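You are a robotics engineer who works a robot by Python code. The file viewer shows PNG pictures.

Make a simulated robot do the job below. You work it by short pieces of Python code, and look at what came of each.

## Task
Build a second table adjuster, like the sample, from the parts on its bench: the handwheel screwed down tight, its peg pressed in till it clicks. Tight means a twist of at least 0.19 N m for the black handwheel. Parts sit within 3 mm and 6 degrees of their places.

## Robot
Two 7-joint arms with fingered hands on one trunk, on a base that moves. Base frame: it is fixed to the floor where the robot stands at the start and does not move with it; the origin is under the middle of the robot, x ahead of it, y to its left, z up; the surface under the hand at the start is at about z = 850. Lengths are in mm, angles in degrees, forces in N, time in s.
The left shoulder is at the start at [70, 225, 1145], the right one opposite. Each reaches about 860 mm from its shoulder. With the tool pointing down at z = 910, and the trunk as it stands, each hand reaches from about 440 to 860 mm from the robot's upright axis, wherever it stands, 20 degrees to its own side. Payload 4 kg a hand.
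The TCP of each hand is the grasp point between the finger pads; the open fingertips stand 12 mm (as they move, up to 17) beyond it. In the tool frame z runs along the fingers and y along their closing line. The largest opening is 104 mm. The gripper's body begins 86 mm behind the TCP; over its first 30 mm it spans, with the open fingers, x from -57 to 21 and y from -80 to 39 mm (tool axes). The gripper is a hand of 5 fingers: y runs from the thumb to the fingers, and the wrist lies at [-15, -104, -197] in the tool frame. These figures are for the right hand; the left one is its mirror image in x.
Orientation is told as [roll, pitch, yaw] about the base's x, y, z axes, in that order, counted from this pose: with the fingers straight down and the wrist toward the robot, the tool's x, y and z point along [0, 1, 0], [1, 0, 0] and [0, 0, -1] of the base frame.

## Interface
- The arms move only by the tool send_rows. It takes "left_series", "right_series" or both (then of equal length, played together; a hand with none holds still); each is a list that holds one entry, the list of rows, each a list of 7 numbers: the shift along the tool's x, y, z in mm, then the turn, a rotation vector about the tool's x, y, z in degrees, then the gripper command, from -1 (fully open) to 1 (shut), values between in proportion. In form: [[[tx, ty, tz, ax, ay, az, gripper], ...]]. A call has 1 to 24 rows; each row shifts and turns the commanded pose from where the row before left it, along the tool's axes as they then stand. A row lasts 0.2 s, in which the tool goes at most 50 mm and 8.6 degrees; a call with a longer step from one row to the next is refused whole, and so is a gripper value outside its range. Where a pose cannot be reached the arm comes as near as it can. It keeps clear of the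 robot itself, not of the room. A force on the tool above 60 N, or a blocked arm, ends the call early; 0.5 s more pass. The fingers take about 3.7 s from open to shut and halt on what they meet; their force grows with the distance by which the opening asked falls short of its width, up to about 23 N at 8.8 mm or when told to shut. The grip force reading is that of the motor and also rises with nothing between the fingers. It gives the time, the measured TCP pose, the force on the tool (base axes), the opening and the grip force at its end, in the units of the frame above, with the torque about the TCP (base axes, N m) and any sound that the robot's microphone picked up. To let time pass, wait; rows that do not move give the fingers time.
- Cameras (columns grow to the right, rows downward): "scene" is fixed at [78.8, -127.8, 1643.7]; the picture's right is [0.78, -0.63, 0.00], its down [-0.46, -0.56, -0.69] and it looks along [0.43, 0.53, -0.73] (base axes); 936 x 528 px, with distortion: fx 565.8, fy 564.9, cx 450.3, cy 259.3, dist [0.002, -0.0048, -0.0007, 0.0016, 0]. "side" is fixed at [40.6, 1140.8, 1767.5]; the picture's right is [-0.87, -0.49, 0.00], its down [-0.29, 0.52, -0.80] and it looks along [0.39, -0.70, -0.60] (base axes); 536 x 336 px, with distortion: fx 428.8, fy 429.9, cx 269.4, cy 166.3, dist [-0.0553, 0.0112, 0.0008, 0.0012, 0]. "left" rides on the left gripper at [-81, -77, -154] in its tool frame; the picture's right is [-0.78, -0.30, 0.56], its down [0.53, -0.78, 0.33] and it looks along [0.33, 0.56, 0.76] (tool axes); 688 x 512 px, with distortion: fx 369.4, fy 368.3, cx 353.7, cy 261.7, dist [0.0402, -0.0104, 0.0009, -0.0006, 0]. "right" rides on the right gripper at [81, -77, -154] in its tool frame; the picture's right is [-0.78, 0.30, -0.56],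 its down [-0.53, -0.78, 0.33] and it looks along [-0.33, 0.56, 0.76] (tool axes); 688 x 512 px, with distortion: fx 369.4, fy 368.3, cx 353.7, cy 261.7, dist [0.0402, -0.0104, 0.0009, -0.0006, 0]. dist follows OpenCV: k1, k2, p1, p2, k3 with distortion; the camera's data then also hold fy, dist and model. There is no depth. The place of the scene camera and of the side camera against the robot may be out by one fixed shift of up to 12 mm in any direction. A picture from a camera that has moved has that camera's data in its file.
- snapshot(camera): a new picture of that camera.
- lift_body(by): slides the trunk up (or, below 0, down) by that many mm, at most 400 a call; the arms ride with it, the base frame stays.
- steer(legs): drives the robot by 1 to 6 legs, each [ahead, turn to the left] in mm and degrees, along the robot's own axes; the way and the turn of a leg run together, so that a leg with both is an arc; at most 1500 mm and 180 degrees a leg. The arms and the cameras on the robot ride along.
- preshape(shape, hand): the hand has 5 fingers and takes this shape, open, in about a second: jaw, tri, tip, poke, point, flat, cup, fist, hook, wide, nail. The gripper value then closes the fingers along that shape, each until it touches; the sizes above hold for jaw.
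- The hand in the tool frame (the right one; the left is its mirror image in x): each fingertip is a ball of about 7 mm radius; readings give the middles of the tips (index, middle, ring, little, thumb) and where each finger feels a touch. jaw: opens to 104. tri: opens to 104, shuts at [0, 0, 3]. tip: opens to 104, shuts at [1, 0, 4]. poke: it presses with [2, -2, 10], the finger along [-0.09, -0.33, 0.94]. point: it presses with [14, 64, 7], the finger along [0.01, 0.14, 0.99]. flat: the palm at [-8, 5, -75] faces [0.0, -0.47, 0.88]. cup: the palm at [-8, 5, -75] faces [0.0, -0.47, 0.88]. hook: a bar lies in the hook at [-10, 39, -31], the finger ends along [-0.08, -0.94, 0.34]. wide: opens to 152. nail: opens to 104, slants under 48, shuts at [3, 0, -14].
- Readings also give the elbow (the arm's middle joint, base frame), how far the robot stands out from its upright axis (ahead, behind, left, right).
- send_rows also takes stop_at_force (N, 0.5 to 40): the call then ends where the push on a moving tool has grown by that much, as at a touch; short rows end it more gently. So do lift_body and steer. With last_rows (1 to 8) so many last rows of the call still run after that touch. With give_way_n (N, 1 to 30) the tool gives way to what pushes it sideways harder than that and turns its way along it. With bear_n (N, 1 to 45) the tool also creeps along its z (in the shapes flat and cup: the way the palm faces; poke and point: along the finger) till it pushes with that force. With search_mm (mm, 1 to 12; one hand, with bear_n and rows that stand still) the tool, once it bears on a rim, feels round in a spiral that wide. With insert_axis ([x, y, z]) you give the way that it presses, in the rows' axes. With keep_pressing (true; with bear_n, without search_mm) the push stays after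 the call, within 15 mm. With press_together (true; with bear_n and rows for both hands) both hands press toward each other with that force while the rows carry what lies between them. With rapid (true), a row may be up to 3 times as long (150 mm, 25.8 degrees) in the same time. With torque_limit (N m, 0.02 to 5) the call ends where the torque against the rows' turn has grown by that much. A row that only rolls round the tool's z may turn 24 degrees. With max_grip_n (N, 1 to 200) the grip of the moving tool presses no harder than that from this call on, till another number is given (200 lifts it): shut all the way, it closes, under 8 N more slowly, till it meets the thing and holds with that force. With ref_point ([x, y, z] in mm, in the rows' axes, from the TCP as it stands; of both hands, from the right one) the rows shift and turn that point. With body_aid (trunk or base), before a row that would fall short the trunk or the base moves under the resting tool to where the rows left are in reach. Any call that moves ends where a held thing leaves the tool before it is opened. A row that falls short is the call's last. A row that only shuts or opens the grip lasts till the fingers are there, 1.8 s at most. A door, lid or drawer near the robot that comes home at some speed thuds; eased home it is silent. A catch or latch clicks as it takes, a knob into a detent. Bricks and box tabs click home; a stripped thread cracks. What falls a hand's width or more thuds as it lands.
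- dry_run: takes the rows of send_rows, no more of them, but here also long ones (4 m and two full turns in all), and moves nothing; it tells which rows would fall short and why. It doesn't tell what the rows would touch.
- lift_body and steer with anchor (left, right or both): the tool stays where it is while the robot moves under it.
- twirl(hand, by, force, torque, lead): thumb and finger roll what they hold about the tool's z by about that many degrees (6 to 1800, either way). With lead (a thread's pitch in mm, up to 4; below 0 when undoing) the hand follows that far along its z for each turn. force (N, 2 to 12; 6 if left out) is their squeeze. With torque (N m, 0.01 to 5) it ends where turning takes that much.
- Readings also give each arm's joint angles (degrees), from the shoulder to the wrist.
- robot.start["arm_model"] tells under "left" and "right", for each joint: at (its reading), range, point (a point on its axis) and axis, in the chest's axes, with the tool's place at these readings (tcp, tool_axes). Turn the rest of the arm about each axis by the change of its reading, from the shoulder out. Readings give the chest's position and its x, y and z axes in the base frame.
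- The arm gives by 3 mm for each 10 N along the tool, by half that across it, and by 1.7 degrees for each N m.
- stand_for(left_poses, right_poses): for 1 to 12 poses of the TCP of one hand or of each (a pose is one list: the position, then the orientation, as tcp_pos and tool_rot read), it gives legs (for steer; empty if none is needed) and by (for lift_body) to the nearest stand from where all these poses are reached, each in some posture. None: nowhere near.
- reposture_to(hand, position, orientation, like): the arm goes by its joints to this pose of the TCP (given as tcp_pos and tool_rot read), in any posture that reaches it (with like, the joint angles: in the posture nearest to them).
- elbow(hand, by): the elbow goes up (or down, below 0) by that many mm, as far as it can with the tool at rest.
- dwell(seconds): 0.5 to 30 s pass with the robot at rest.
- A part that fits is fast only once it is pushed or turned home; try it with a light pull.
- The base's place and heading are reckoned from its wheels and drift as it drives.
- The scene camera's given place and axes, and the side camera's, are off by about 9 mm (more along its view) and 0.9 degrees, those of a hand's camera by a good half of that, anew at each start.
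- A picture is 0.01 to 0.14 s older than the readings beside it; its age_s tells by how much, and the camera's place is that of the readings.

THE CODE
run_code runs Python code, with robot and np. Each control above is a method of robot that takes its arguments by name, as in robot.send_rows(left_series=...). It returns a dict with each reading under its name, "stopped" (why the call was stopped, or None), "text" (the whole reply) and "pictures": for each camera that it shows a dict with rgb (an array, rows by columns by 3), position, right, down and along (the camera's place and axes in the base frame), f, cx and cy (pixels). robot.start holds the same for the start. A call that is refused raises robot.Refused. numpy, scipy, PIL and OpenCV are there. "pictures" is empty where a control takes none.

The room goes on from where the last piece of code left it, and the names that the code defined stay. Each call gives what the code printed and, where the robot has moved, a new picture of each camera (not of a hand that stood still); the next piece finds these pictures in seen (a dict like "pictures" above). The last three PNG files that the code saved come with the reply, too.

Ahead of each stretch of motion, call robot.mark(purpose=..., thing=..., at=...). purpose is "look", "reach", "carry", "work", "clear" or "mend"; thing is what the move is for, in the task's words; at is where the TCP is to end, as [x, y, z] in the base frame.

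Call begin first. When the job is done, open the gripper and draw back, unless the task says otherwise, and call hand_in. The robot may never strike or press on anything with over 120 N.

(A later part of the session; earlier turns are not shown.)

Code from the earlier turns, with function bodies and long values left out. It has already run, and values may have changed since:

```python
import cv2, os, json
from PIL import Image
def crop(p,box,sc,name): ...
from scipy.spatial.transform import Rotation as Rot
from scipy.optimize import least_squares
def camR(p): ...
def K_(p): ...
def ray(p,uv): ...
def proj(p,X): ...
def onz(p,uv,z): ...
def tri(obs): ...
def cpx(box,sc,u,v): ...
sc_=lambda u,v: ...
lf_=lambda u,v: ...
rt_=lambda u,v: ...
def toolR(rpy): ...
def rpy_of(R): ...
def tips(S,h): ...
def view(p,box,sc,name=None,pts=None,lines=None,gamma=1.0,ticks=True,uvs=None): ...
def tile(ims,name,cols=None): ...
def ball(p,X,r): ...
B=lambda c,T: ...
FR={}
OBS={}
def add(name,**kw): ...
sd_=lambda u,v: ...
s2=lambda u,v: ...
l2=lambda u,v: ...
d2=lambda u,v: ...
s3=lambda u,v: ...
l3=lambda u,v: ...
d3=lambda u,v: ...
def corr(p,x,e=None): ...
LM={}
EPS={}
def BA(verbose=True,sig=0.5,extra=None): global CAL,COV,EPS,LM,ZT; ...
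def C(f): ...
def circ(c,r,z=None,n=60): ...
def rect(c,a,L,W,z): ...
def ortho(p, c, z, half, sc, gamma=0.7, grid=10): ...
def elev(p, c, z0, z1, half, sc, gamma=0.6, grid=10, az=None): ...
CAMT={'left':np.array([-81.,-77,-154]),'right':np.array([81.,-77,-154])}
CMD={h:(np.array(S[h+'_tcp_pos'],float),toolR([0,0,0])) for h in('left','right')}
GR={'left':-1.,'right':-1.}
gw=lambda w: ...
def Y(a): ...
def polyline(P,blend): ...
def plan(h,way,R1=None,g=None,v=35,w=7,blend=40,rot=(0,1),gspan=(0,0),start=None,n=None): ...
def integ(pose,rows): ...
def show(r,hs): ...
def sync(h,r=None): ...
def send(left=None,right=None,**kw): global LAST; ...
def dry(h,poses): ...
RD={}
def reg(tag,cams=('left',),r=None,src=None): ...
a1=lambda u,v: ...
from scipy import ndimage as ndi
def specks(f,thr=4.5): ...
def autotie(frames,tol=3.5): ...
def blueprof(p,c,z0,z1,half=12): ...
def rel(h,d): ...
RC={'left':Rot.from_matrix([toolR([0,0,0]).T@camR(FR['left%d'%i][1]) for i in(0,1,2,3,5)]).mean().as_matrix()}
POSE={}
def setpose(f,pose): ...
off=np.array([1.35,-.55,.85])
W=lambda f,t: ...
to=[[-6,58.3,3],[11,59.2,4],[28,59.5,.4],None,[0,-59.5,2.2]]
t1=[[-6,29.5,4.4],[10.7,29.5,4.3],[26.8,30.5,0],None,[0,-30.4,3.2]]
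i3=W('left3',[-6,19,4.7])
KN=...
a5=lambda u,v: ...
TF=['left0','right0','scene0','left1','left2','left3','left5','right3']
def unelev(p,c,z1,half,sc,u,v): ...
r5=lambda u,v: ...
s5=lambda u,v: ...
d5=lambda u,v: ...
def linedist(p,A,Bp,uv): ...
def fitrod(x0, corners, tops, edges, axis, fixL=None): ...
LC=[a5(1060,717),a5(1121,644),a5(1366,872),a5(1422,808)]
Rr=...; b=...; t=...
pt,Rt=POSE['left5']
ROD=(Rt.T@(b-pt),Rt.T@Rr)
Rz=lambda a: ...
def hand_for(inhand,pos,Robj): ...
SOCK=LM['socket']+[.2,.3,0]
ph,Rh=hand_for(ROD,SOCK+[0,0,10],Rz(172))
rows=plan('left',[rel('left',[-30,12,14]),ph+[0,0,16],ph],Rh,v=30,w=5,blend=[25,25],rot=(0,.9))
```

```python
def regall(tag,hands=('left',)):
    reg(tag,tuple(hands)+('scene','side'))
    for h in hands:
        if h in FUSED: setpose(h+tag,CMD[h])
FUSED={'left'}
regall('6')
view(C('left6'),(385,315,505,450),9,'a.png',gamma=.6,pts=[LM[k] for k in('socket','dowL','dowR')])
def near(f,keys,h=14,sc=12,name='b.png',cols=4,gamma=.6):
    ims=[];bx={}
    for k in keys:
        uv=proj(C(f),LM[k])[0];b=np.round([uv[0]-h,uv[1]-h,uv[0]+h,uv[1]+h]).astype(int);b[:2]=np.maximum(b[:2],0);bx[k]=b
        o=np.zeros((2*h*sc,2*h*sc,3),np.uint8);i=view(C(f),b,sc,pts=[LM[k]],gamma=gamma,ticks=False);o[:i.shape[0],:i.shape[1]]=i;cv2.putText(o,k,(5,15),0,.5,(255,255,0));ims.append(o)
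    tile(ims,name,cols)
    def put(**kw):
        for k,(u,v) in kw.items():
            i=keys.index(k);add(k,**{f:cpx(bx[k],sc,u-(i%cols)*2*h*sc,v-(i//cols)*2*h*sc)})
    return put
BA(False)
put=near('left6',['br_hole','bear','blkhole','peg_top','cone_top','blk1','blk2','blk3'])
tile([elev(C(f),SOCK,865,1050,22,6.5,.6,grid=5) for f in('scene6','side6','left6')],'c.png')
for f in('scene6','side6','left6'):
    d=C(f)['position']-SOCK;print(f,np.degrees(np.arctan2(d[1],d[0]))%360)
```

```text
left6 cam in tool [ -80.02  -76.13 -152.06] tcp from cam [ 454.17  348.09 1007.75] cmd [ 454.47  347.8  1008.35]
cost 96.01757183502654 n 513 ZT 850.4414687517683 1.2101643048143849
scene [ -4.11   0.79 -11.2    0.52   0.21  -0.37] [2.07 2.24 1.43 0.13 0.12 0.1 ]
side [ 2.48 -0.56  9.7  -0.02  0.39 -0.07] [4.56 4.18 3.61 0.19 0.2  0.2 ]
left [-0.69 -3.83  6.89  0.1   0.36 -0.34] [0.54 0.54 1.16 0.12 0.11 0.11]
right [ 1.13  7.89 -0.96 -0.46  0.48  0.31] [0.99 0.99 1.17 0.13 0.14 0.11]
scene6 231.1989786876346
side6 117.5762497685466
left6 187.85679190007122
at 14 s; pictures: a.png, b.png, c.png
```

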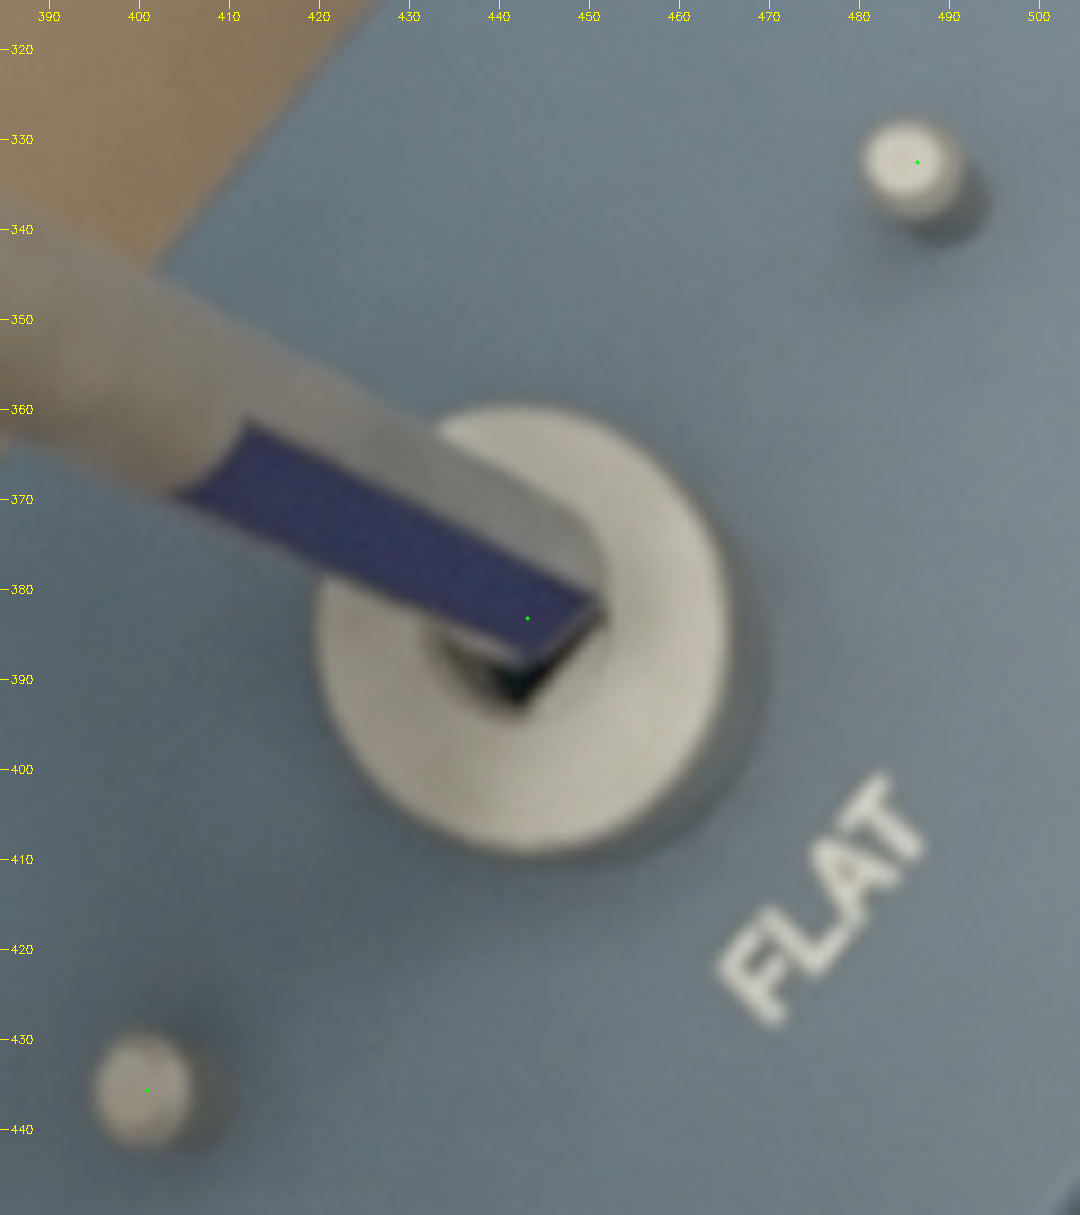

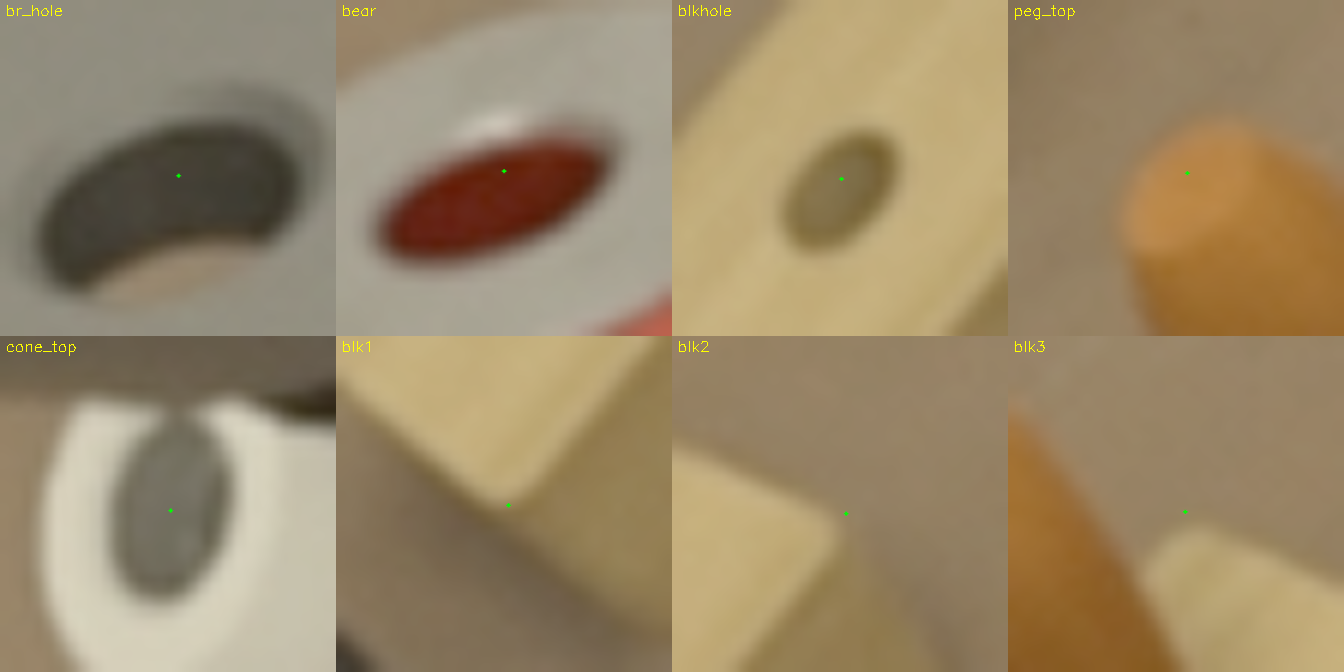

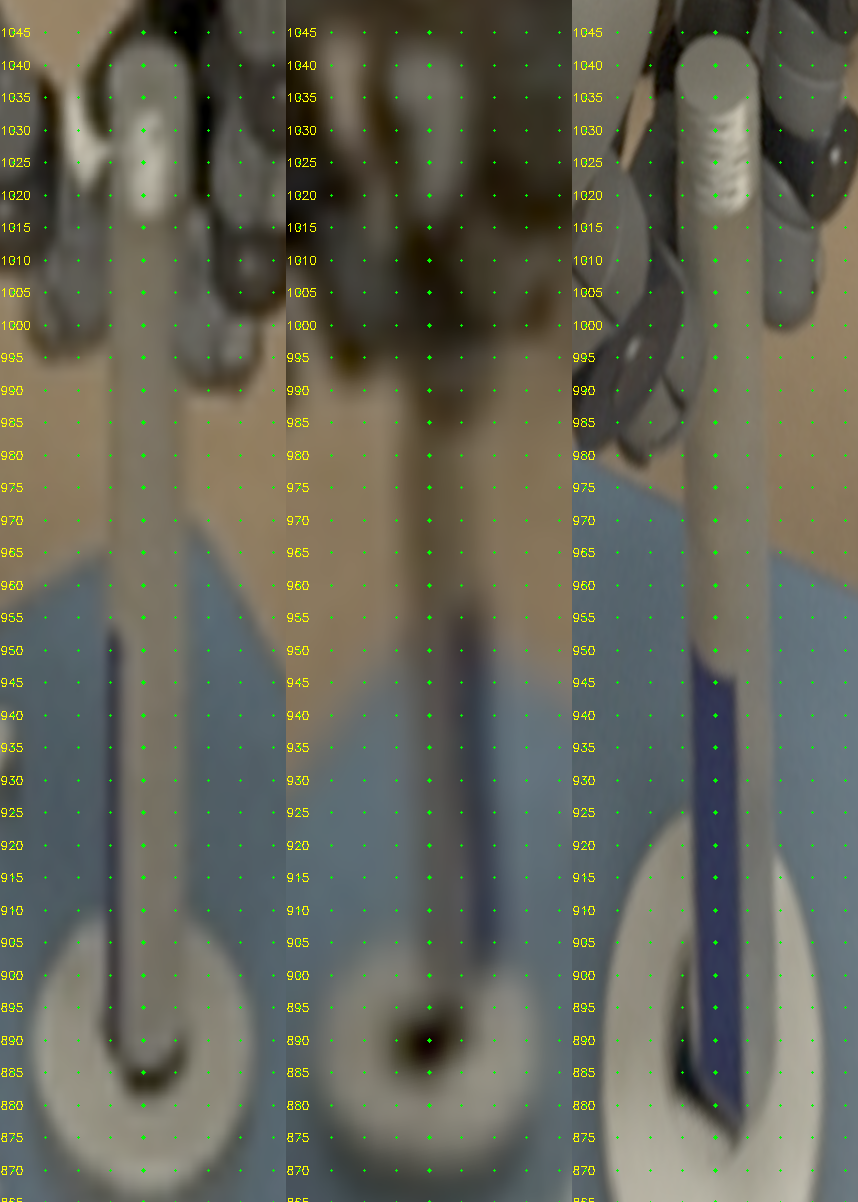

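```python
a6=lambda u,v:cpx((385,315),9,u,v)
add('socket',left6=a6(522,626));add('dowL',left6=a6(138,1088));add('dowR',left6=a6(904,160))
put(br_hole=(170,203),bear=(496,198),blkhole=(840,192),peg_top=(1190,186),cone_top=(171,504))
SOCK0=SOCK.copy();Cs={f:C(f) for f in('scene6','side6','left6')}
es=lambda u,v:unelev(Cs['scene6'],SOCK0,1050,22,6.5,u,v);ed=lambda u,v:unelev(Cs['side6'],SOCK0,1050,22,6.5,u-286,v);el=lambda u,v:unelev(Cs['left6'],SOCK0,1050,22,6.5,u-572,v)
TF=['left0','right0','scene0','left1','left3','left5','left6']
BA(False);autotie(TF);BA(False);print(EPS['left6'])
for k in('socket','dowL','dowR','br_hole','bear'):print(k,LM[k],{f:(proj(C(f),LM[k])[0]-uv).round(1).tolist() for f,uv in OBS[k].items()})
x,(Rr,b,t,cc)=fitrod([452,343,900,0,0,165,140,61],
 [('left6',[a6(168,497),a6(247,414),a6(524,660),a6(600,601)])],
 [('left6',el(714,74)),('scene6',es(150,72))],
 [('scene6',es(110,150)),('scene6',es(190,150)),('scene6',es(109,580)),('scene6',es(186,580)),('scene6',es(186,900)),('left6',el(690,560)),('left6',el(769,560)),('left6',a6(440,434)),('left6',a6(540,485)),('left6',el(678,180)),('left6',el(759,180))],
 [('side6',ed(443,480)),('side6',ed(450,700)),('side6',ed(457,930))],fixL=(140,61))
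pt,Rt=POSE['left6'];print('in tool: bottom',Rt.T@(b-pt),'top',Rt.T@(t-pt),'axis',Rt.T@Rr[:,2],'normal',Rt.T@Rr[:,0])
tile([ortho(C('left6'),LM['socket'],z,20,16,grid=5) for z in(LM['socket'][2],b[2])],'a.png')
```

```text
cost 99.25687766144995 n 529 ZT 850.3644643597978 0.9695683203302768
scene [ -4.71   1.16 -11.06   0.55   0.26  -0.36] [2.02 2.21 1.42 0.13 0.11 0.1 ]
side [ 2.74 -1.24 10.26 -0.06  0.37 -0.02] [4.48 4.12 3.41 0.18 0.2  0.19]
left [-0.54 -3.78  6.82  0.15  0.32 -0.35] [0.51 0.53 0.95 0.11 0.1  0.1 ]
right [ 0.89  8.1  -1.07 -0.44  0.52  0.35] [0.96 0.95 1.14 0.12 0.13 0.11]
ties 74 {'left0': 22, 'right0': 44, 'scene0': 28, 'left1': 30, 'left3': 23, 'left5': 32, 'left6': 30}
cost 59.13799720664237 n 427 ZT 850.4540693851053 0.9355938474415844
scene [ -4.69   0.92 -11.22   0.54   0.26  -0.35] [1.98 2.04 1.41 0.12 0.11 0.09]
side [ 2.65 -1.1   9.61 -0.05  0.37 -0.01] [4.47 4.08 3.38 0.18 0.19 0.18]
left [-0.54 -3.62  6.49  0.2   0.3  -0.35] [0.49 0.51 0.92 0.09 0.09 0.09]
right [ 0.83  8.12 -1.04 -0.45  0.53  0.34] [0.99 0.99 1.17 0.13 0.14 0.12]
[ 0.15 -0.06 -0.47  0.02 -0.   -0.07]
socket [453.57 345.02 889.27] {'scene0': [-0.2, 0.3], 'left0': [-0.3, 0.2], 'side0': [0.2, -0.1], 'left6': [-0.0, -0.2]}
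dowL [460.83 392.74 887.8 ] {'scene0': [0.1, -0.3], 'left0': [0.1, -0.1], 'side0': [-0.0, 0.1], 'left6': [0.1, 0.1]}
dowR [447.43 297.46 887.8 ] {'scene0': [0.3, -0.2], 'left0': [-0.1, -0.3], 'side0': [-0.1, -0.3], 'left6': [0.3, 0.3]}
br_hole [460.95 144.73 922.04] {'scene0': [0.1, 0.4], 'right0': [-0.1, 0.1], 'side0': [-0.1, 0.1], 'left6': [-0.2, -0.1]}
bear [469.93  -8.92 863.86] {'scene0': [-0.1, 0.0], 'right0': [-0.0, 0.1], 'side0': [-0.1, 0.1], 'left6': [-0.1, -0.1]}
[451.38 340.92 897.65  -1.58   1.43 159.48 139.99  60.95] [0.28 0.22 0.53 0.17 0.19 2.73 0.19 0.2 ] [-2.  -2.1  0.3  1.1  2.4 -1.   2.  -0.9  0.1 -3.1 -0.2  1.2 -0.3  1.5 -0.4 -0.4 -0.  -1.1  1.5  0.1  1.   1.7  0.7  1.3  1.1  0.7 -0.1 -0.3]
in tool: bottom [ -1.47  -7.88 110.67] top [ -3.93   4.29 -28.76] axis [-0.02  0.09 -1.  ] normal [-0.21 -0.98 -0.08]
at 14 s; pictures: a.png
```

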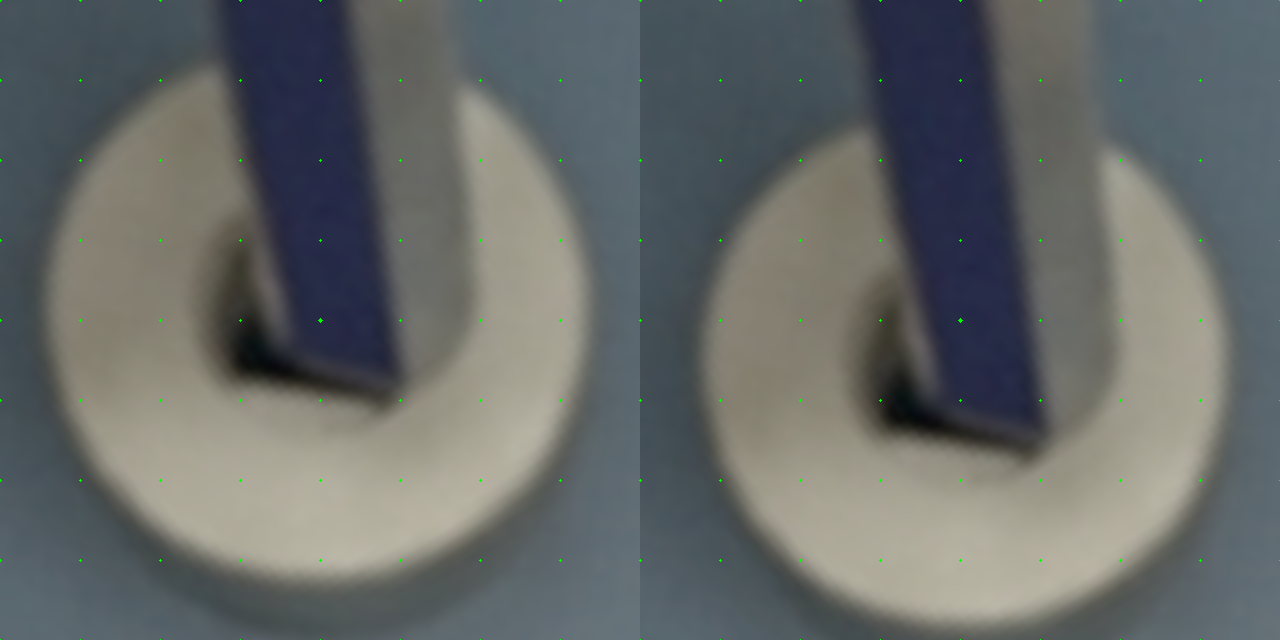

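```python
ROD=(Rt.T@(b-pt),Rt.T@Rr);SOCK=LM['socket']+[0,.1,0]
ph,Rh=hand_for(ROD,SOCK+[0,0,2.5],Rz(171));print(ph,rpy_of(Rh))
r=send(left=plan('left',[ph],Rh,v=4,w=4,n=4))
```

```text
[ 453.13  348.94 1002.66] [ -1.01  -4.99 -20.8 ]
left tcp [451.9, 349.5, 1002.2] [-1.0, -4.8, -20.6] cmd [ 453.13  348.94 1002.66] [ -1.01  -4.99 -20.8 ] F [-0.2, -0.3, -2.1] T [0.0, 0.03, 0.0] open 2.3 gf 13.7
   clock: 15.9
   left_fingertips: [[-3.8, 11.6, 5.1], [11.6, 1.3, 2.2], [26.6, 2.4, 1.1], [42.7, 3.3, -12.2], [-2.0, -9.9, 3.0]]
   left_touch: [[-3.6, 6.9, 4.5], -, -, -, [-1.5, -6.0, 2.7]]
   left_joint angles: [-27.2, 85.8, 38.7, 124.4, 85.3, -60.3, 13.4]
   left joints allow a turn about the tool's z of: [190.0, -150.0]
   trunk travel left (down, up): [-640.0, 300.0]
at 16 s; pictures: scene, left, side
```

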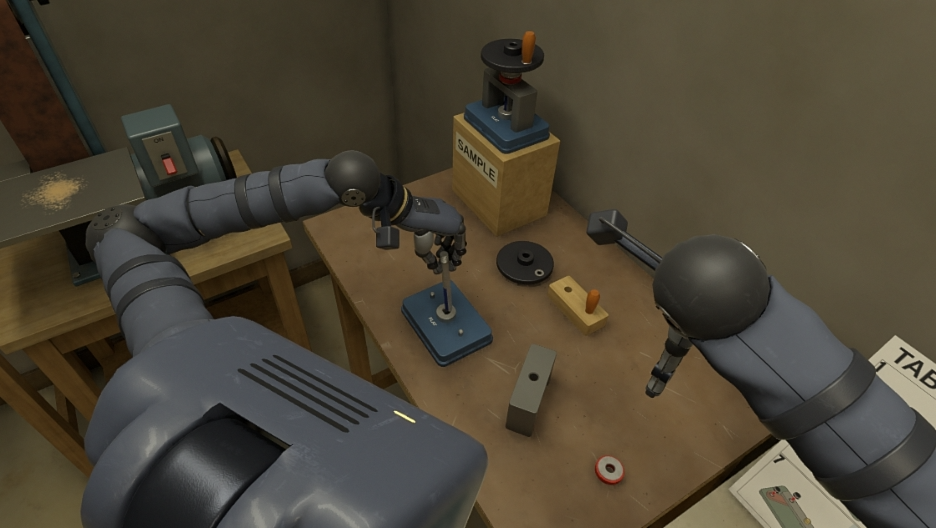

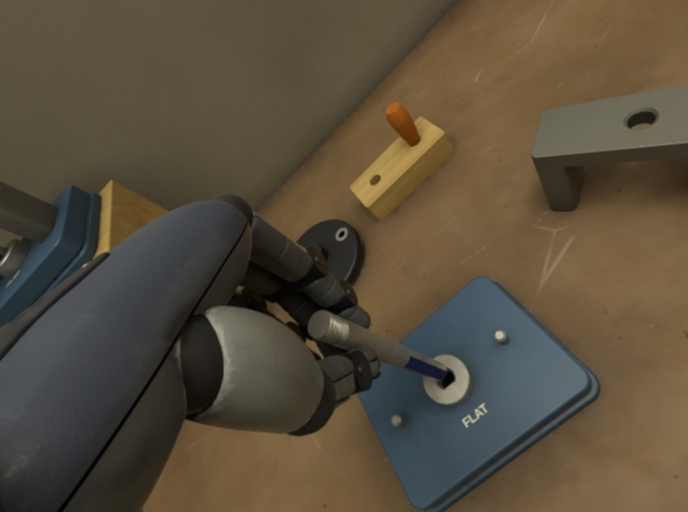

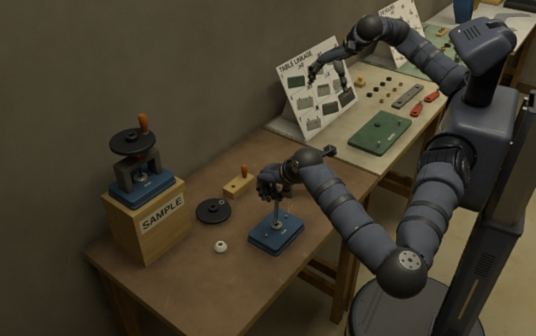

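```python
regall('7')
view(C('left7'),(385,315,505,450),9,'a.png',gamma=.6,pts=[LM[k] for k in('socket','dowL','dowR')])
tile([elev(C(f),SOCK,865,1050,22,6.5,.6,grid=5) for f in('scene7','side7','left7')],'c.png')
Image.fromarray(ortho(C('left7'),SOCK,SOCK[2]+2.5,20,20,grid=2)).save('b.png')
```

```text
left7 cam in tool [ -80.4   -74.87 -152.02] tcp from cam [ 453.7   349.36 1002.26] cmd [ 453.13  348.94 1002.66]
at 16 s; pictures: a.png, c.png, b.png
```

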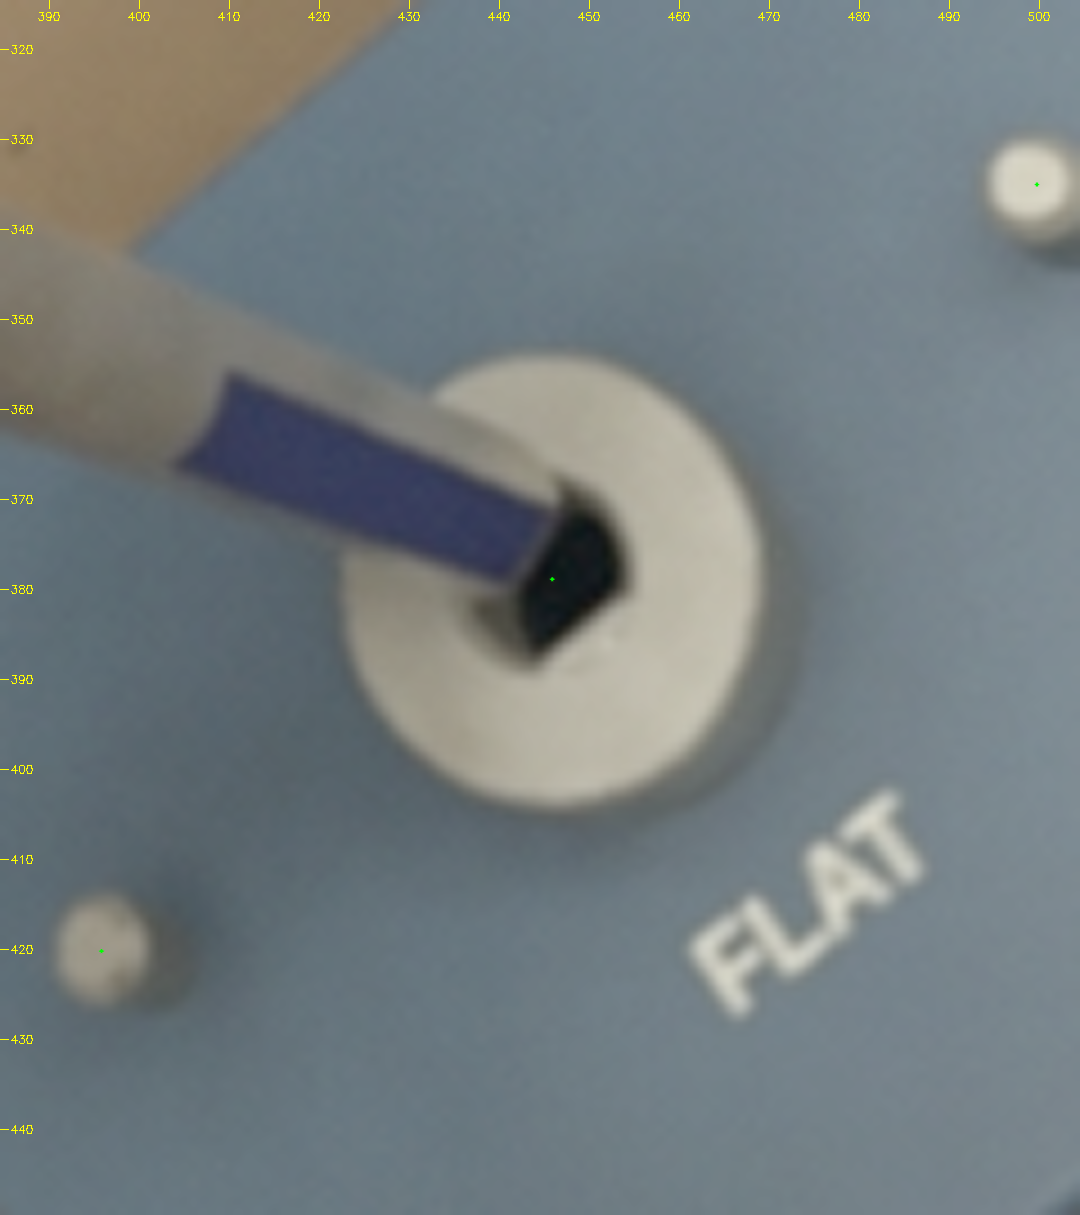

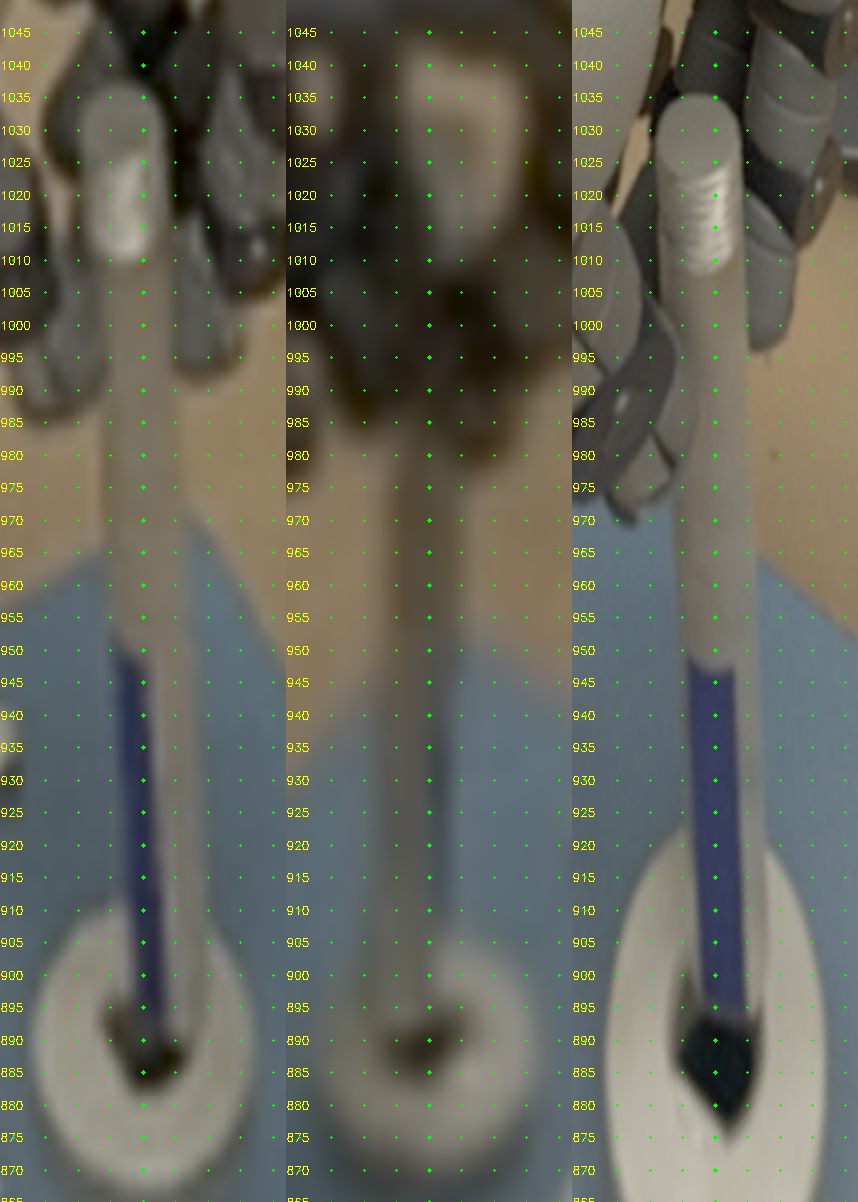

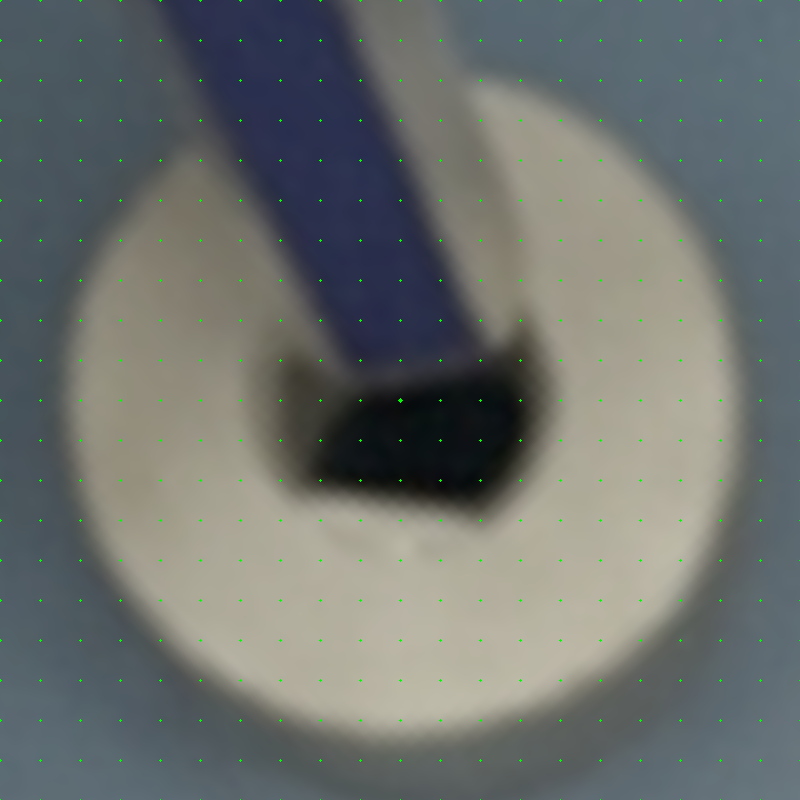

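```python
def bluemask(p,box=(380,330,480,410)):
    x0,y0,x1,y1=box;im=cv2.resize(p['rgb'][y0:y1,x0:x1].astype(np.float32),None,fx=4,fy=4,interpolation=cv2.INTER_CUBIC)
    m=(im[...,2]>1.45*im[...,1])&(im[...,2]>14);l,n=ndi.label(m)
    m=l==1+np.argmax(ndi.sum(m,l,range(1,n+1)));v,u=np.nonzero(m);P=np.c_[x0+(u+.5)/4-.5,y0+(v+.5)/4-.5]
    return P
def bluec(p):
    P=bluemask(p);return [P[np.argmax(P@d)] for d in([-1,.1],[-.2,-1],[.2,1],[1,-.1])],len(P)/16
ims=[]
for k in range(4):
    if k: r=robot.dwell(seconds=.5);LAST=r;print(r['clock'],r['left_fingertips'][0],r['left_fingertips'][4],r['left_opening'],r['left_gripper_force'],r.get('left_mean force'))
    q=robot.snapshot(camera='left')['pictures']['left'];print(bluec(q));ims.append(view(q,(290,280,480,410),3.8,gamma=.6))
tile(ims,'a.png',2)
```

```text
([array([405.38, 366.38]), array([410.88, 357.12]), array([440.88, 378.38]), array([444.62, 372.12])], 373.8125)
16.4 [-5.4, 11.1, 5.5] [-2.0, -9.9, 3.0] 1.3 14.0 [-0.06, 0.31, -1.52]
([array([408.62, 366.12]), array([413.38, 357.12]), array([445.62, 379.12]), array([449.38, 372.38])], 396.3125)
16.9 [-5.4, 11.1, 5.5] [0.6, -9.6, 2.3] 1.1 14.3 [0.22, 0.18, -1.11]
([array([406.62, 369.12]), array([412.38, 360.88]), array([444.62, 383.88]), array([448.88, 377.88])], 395.375)
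17.4 [-5.4, 11.1, 5.5] [0.6, -9.6, 2.3] 1.1 13.8 [-0.31, 0.22, -1.39]
([array([406.12, 369.38]), array([412.12, 361.62]), array([443.12, 384.88]), array([448.12, 379.12])], 383.8125)
at 17 s; pictures: scene, side, a.png
```

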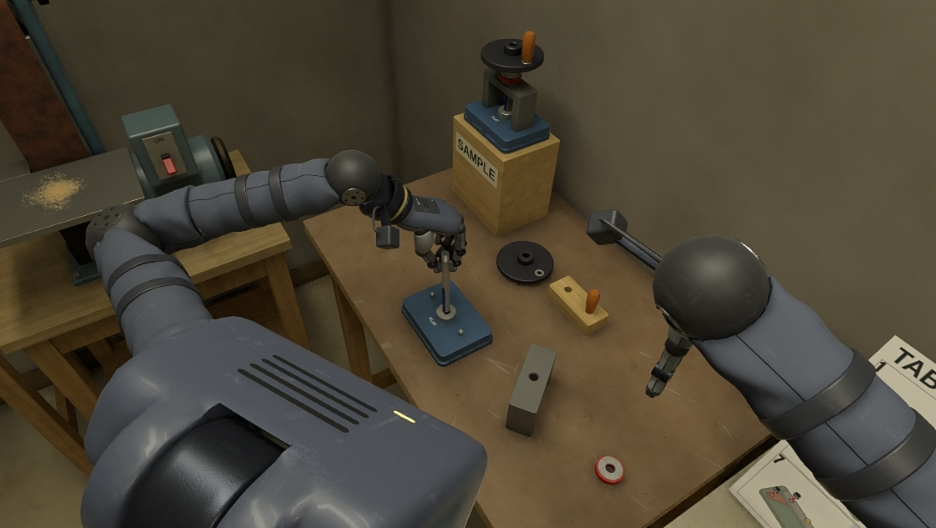

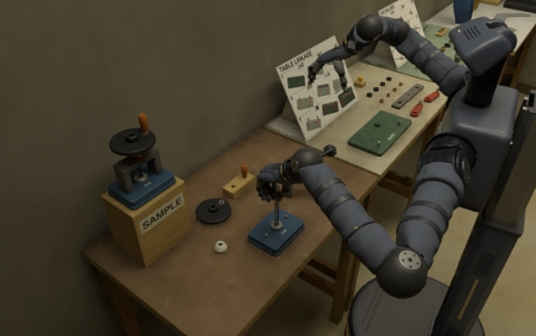

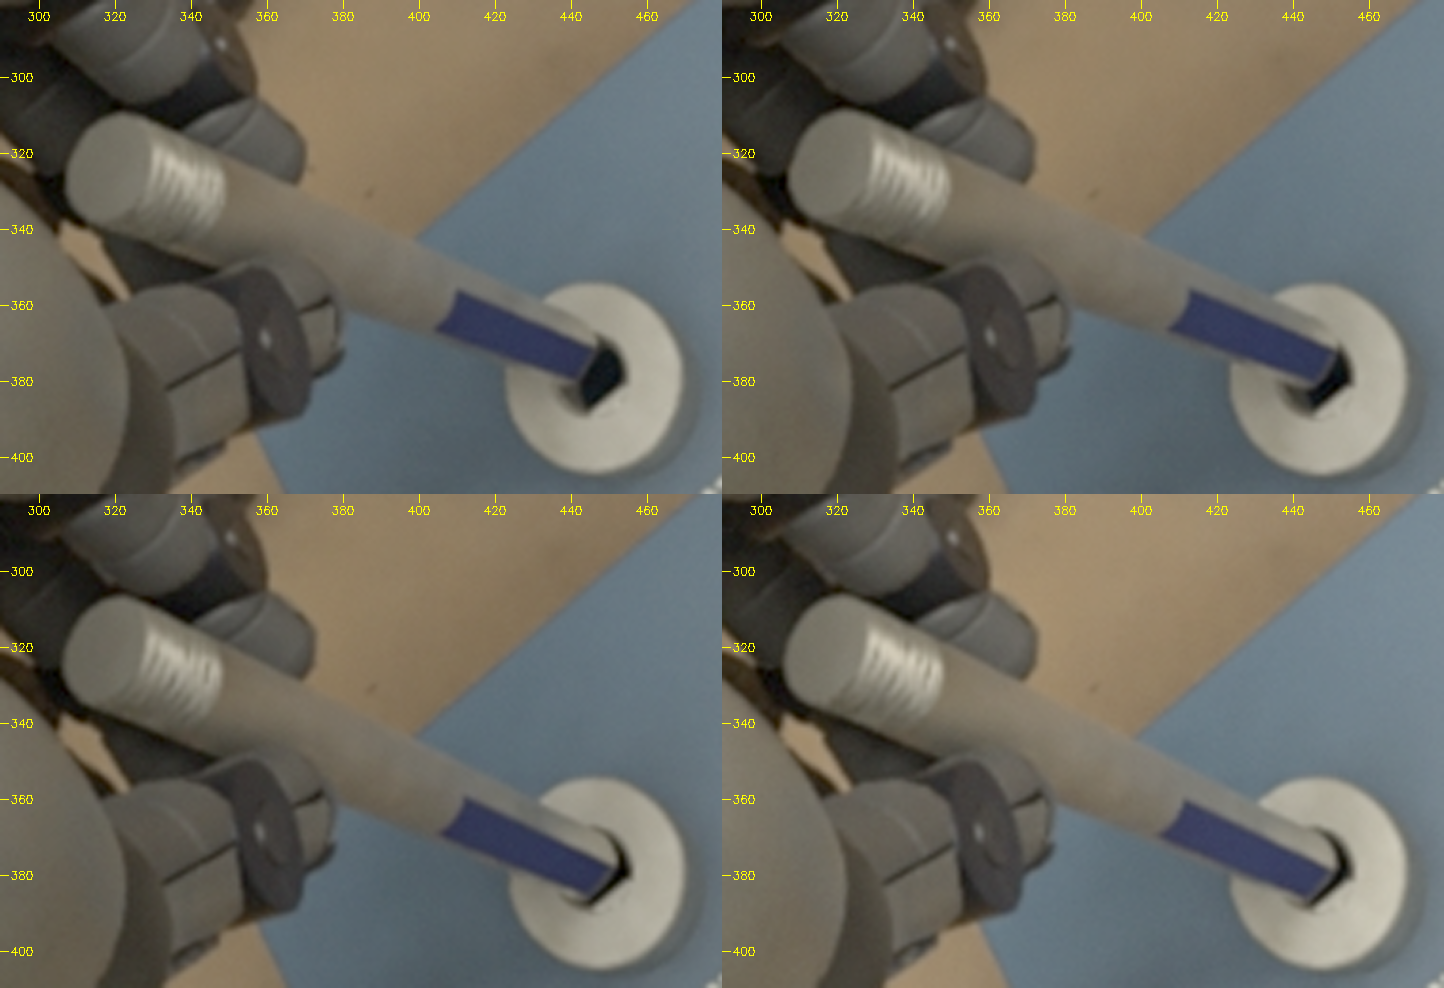

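```python
def snap(tag,cams=('left',)):
    for c in cams:
        q=robot.snapshot(camera=c)['pictures'];FR[c+tag]=(c,q[c]);RD[c+tag]=LAST
        if c in FUSED:setpose(c+tag,CMD[c])
snap('8');reg('8',('scene','side'))
tile([elev(C(f),SOCK,865,1050,22,6.5,.6,grid=5) for f in('scene8','side8','left8')],'c.png')
Image.fromarray(ortho(C('left8'),SOCK,SOCK[2]+2.5,20,20,grid=2)).save('b.png')
```

```text
at 17 s; pictures: c.png, b.png
```

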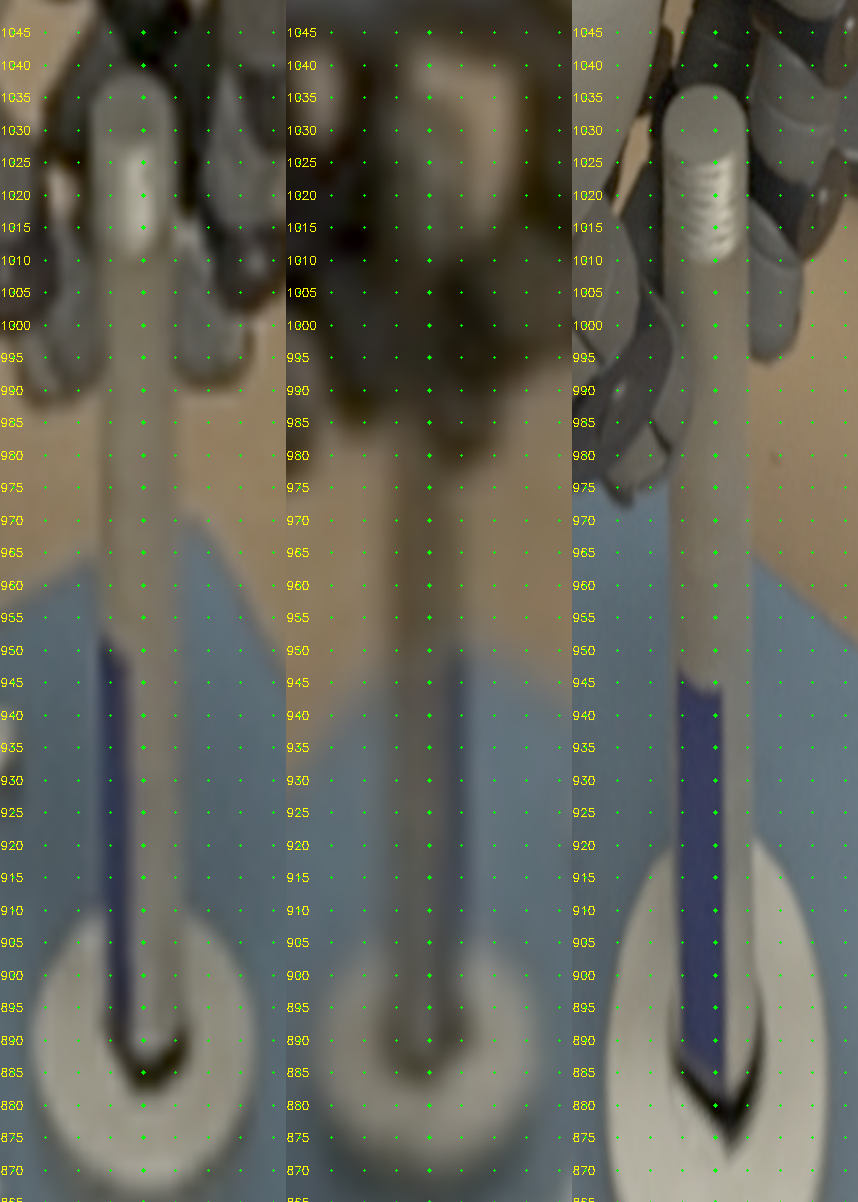

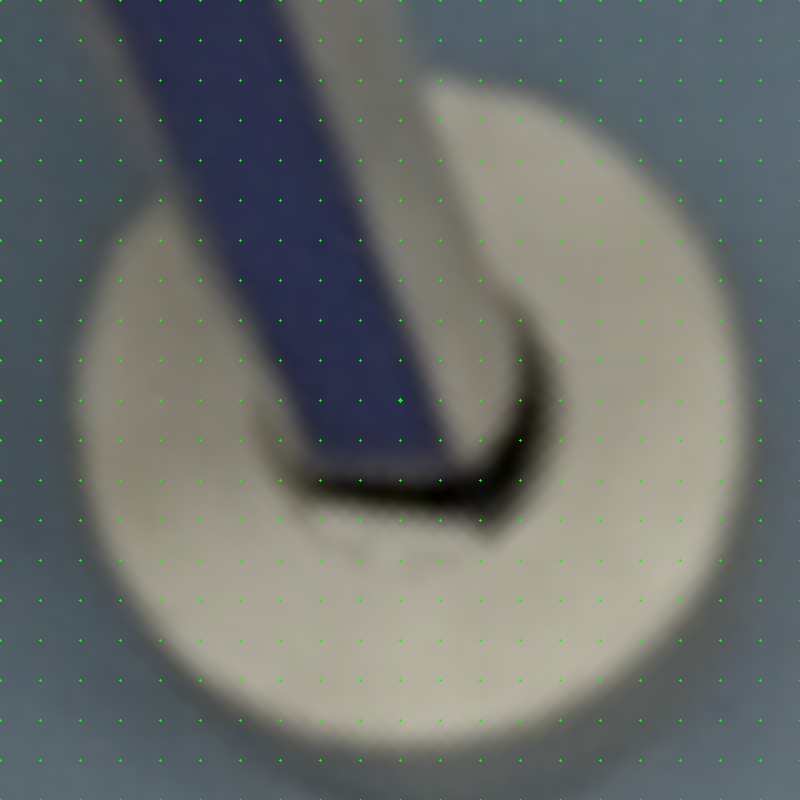

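```python
def about(h,pivot,dR,shift):
    p,R=CMD[h];pivot=np.array(pivot,float);return pivot+dR@(p-pivot)+shift,dR@R
def rows_to(h,poses,g=None,start=None):
    p,R=start or CMD[h];rows=[]
    for q,Rn in poses:
        rows.append([*map(float,R.T@(np.array(q)-p)),*map(float,np.degrees(Rot.from_matrix(R.T@Rn).as_rotvec())),GR[h] if g is None else g]);p,R=np.array(q,float),Rn
    return rows
ps=[about('left',SOCK,Rz(a),np.array([-.5,-.3,-dz])) for a,dz in[(-5,1.5),(-7,4.5),(-7,7.5),(-7,10.5),(-7,13.5)]]
r=send(left=rows_to('left',ps),stop_at_force=3.5)
```

```text
left tcp [451.7, 349.8, 988.4] [-1.0, -4.9, -27.5] cmd [453.1  348.67 989.16] [ -1.01  -4.99 -27.8 ] F [-1.1, -0.4, -2.0] T [0.04, -0.01, -0.01] open 1.1 gf 14.4
   clock: 18.7
   left_fingertips: [[-4.1, 11.0, 5.5], [11.6, 1.3, 2.2], [26.6, 2.4, 1.1], [42.7, 3.3, -12.2], [0.6, -9.6, 2.3]]
   left_touch: [[-3.7, 6.5, 4.8], [3.5, 1.6, 2.0], -, -, [-0.6, -5.1, 3.1]]
   left_joint angles: [-27.8, 85.7, 36.6, 121.9, 90.5, -57.6, 2.6]
   left joints allow a turn about the tool's z of: [180.0, -170.0]
   trunk travel left (down, up): [-640.0, 300.0]
at 19 s; pictures: scene, left, side
```

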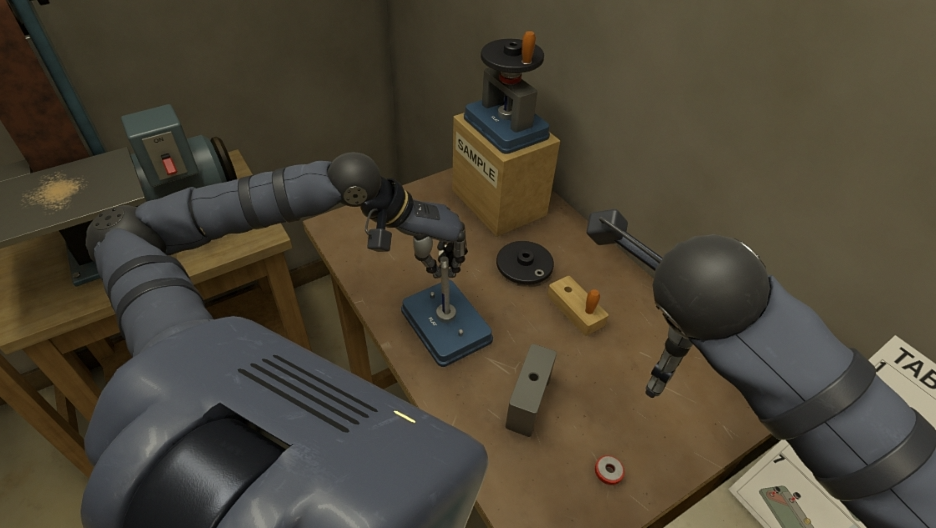

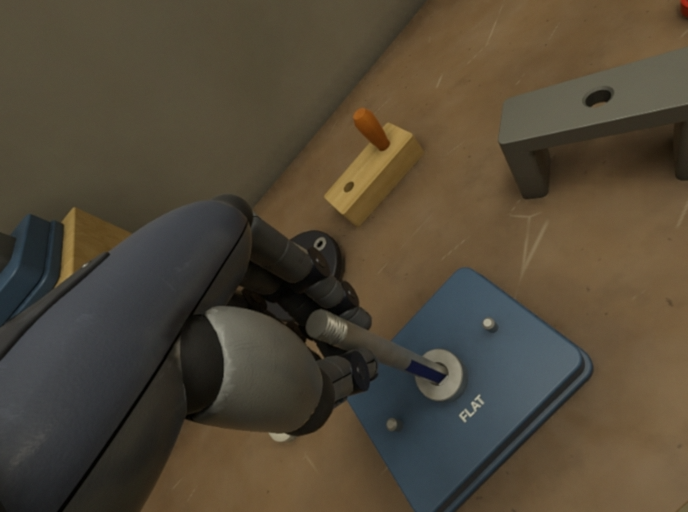

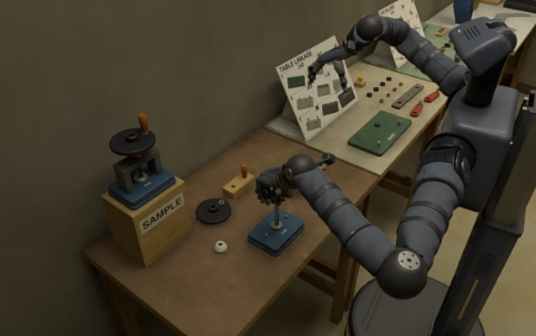

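```python
regall('9')
tile([elev(C(f),SOCK,865,1050,22,6.5,.6,grid=5) for f in('scene9','side9','left9')],'c.png')
Image.fromarray(ortho(C('left9'),SOCK,SOCK[2],20,20,grid=2)).save('b.png')
```

```text
left9 cam in tool [ -81.32  -75.58 -152.92] tcp from cam [452.35 349.   989.32] cmd [453.1  348.67 989.16]
at 19 s; pictures: c.png, b.png
```

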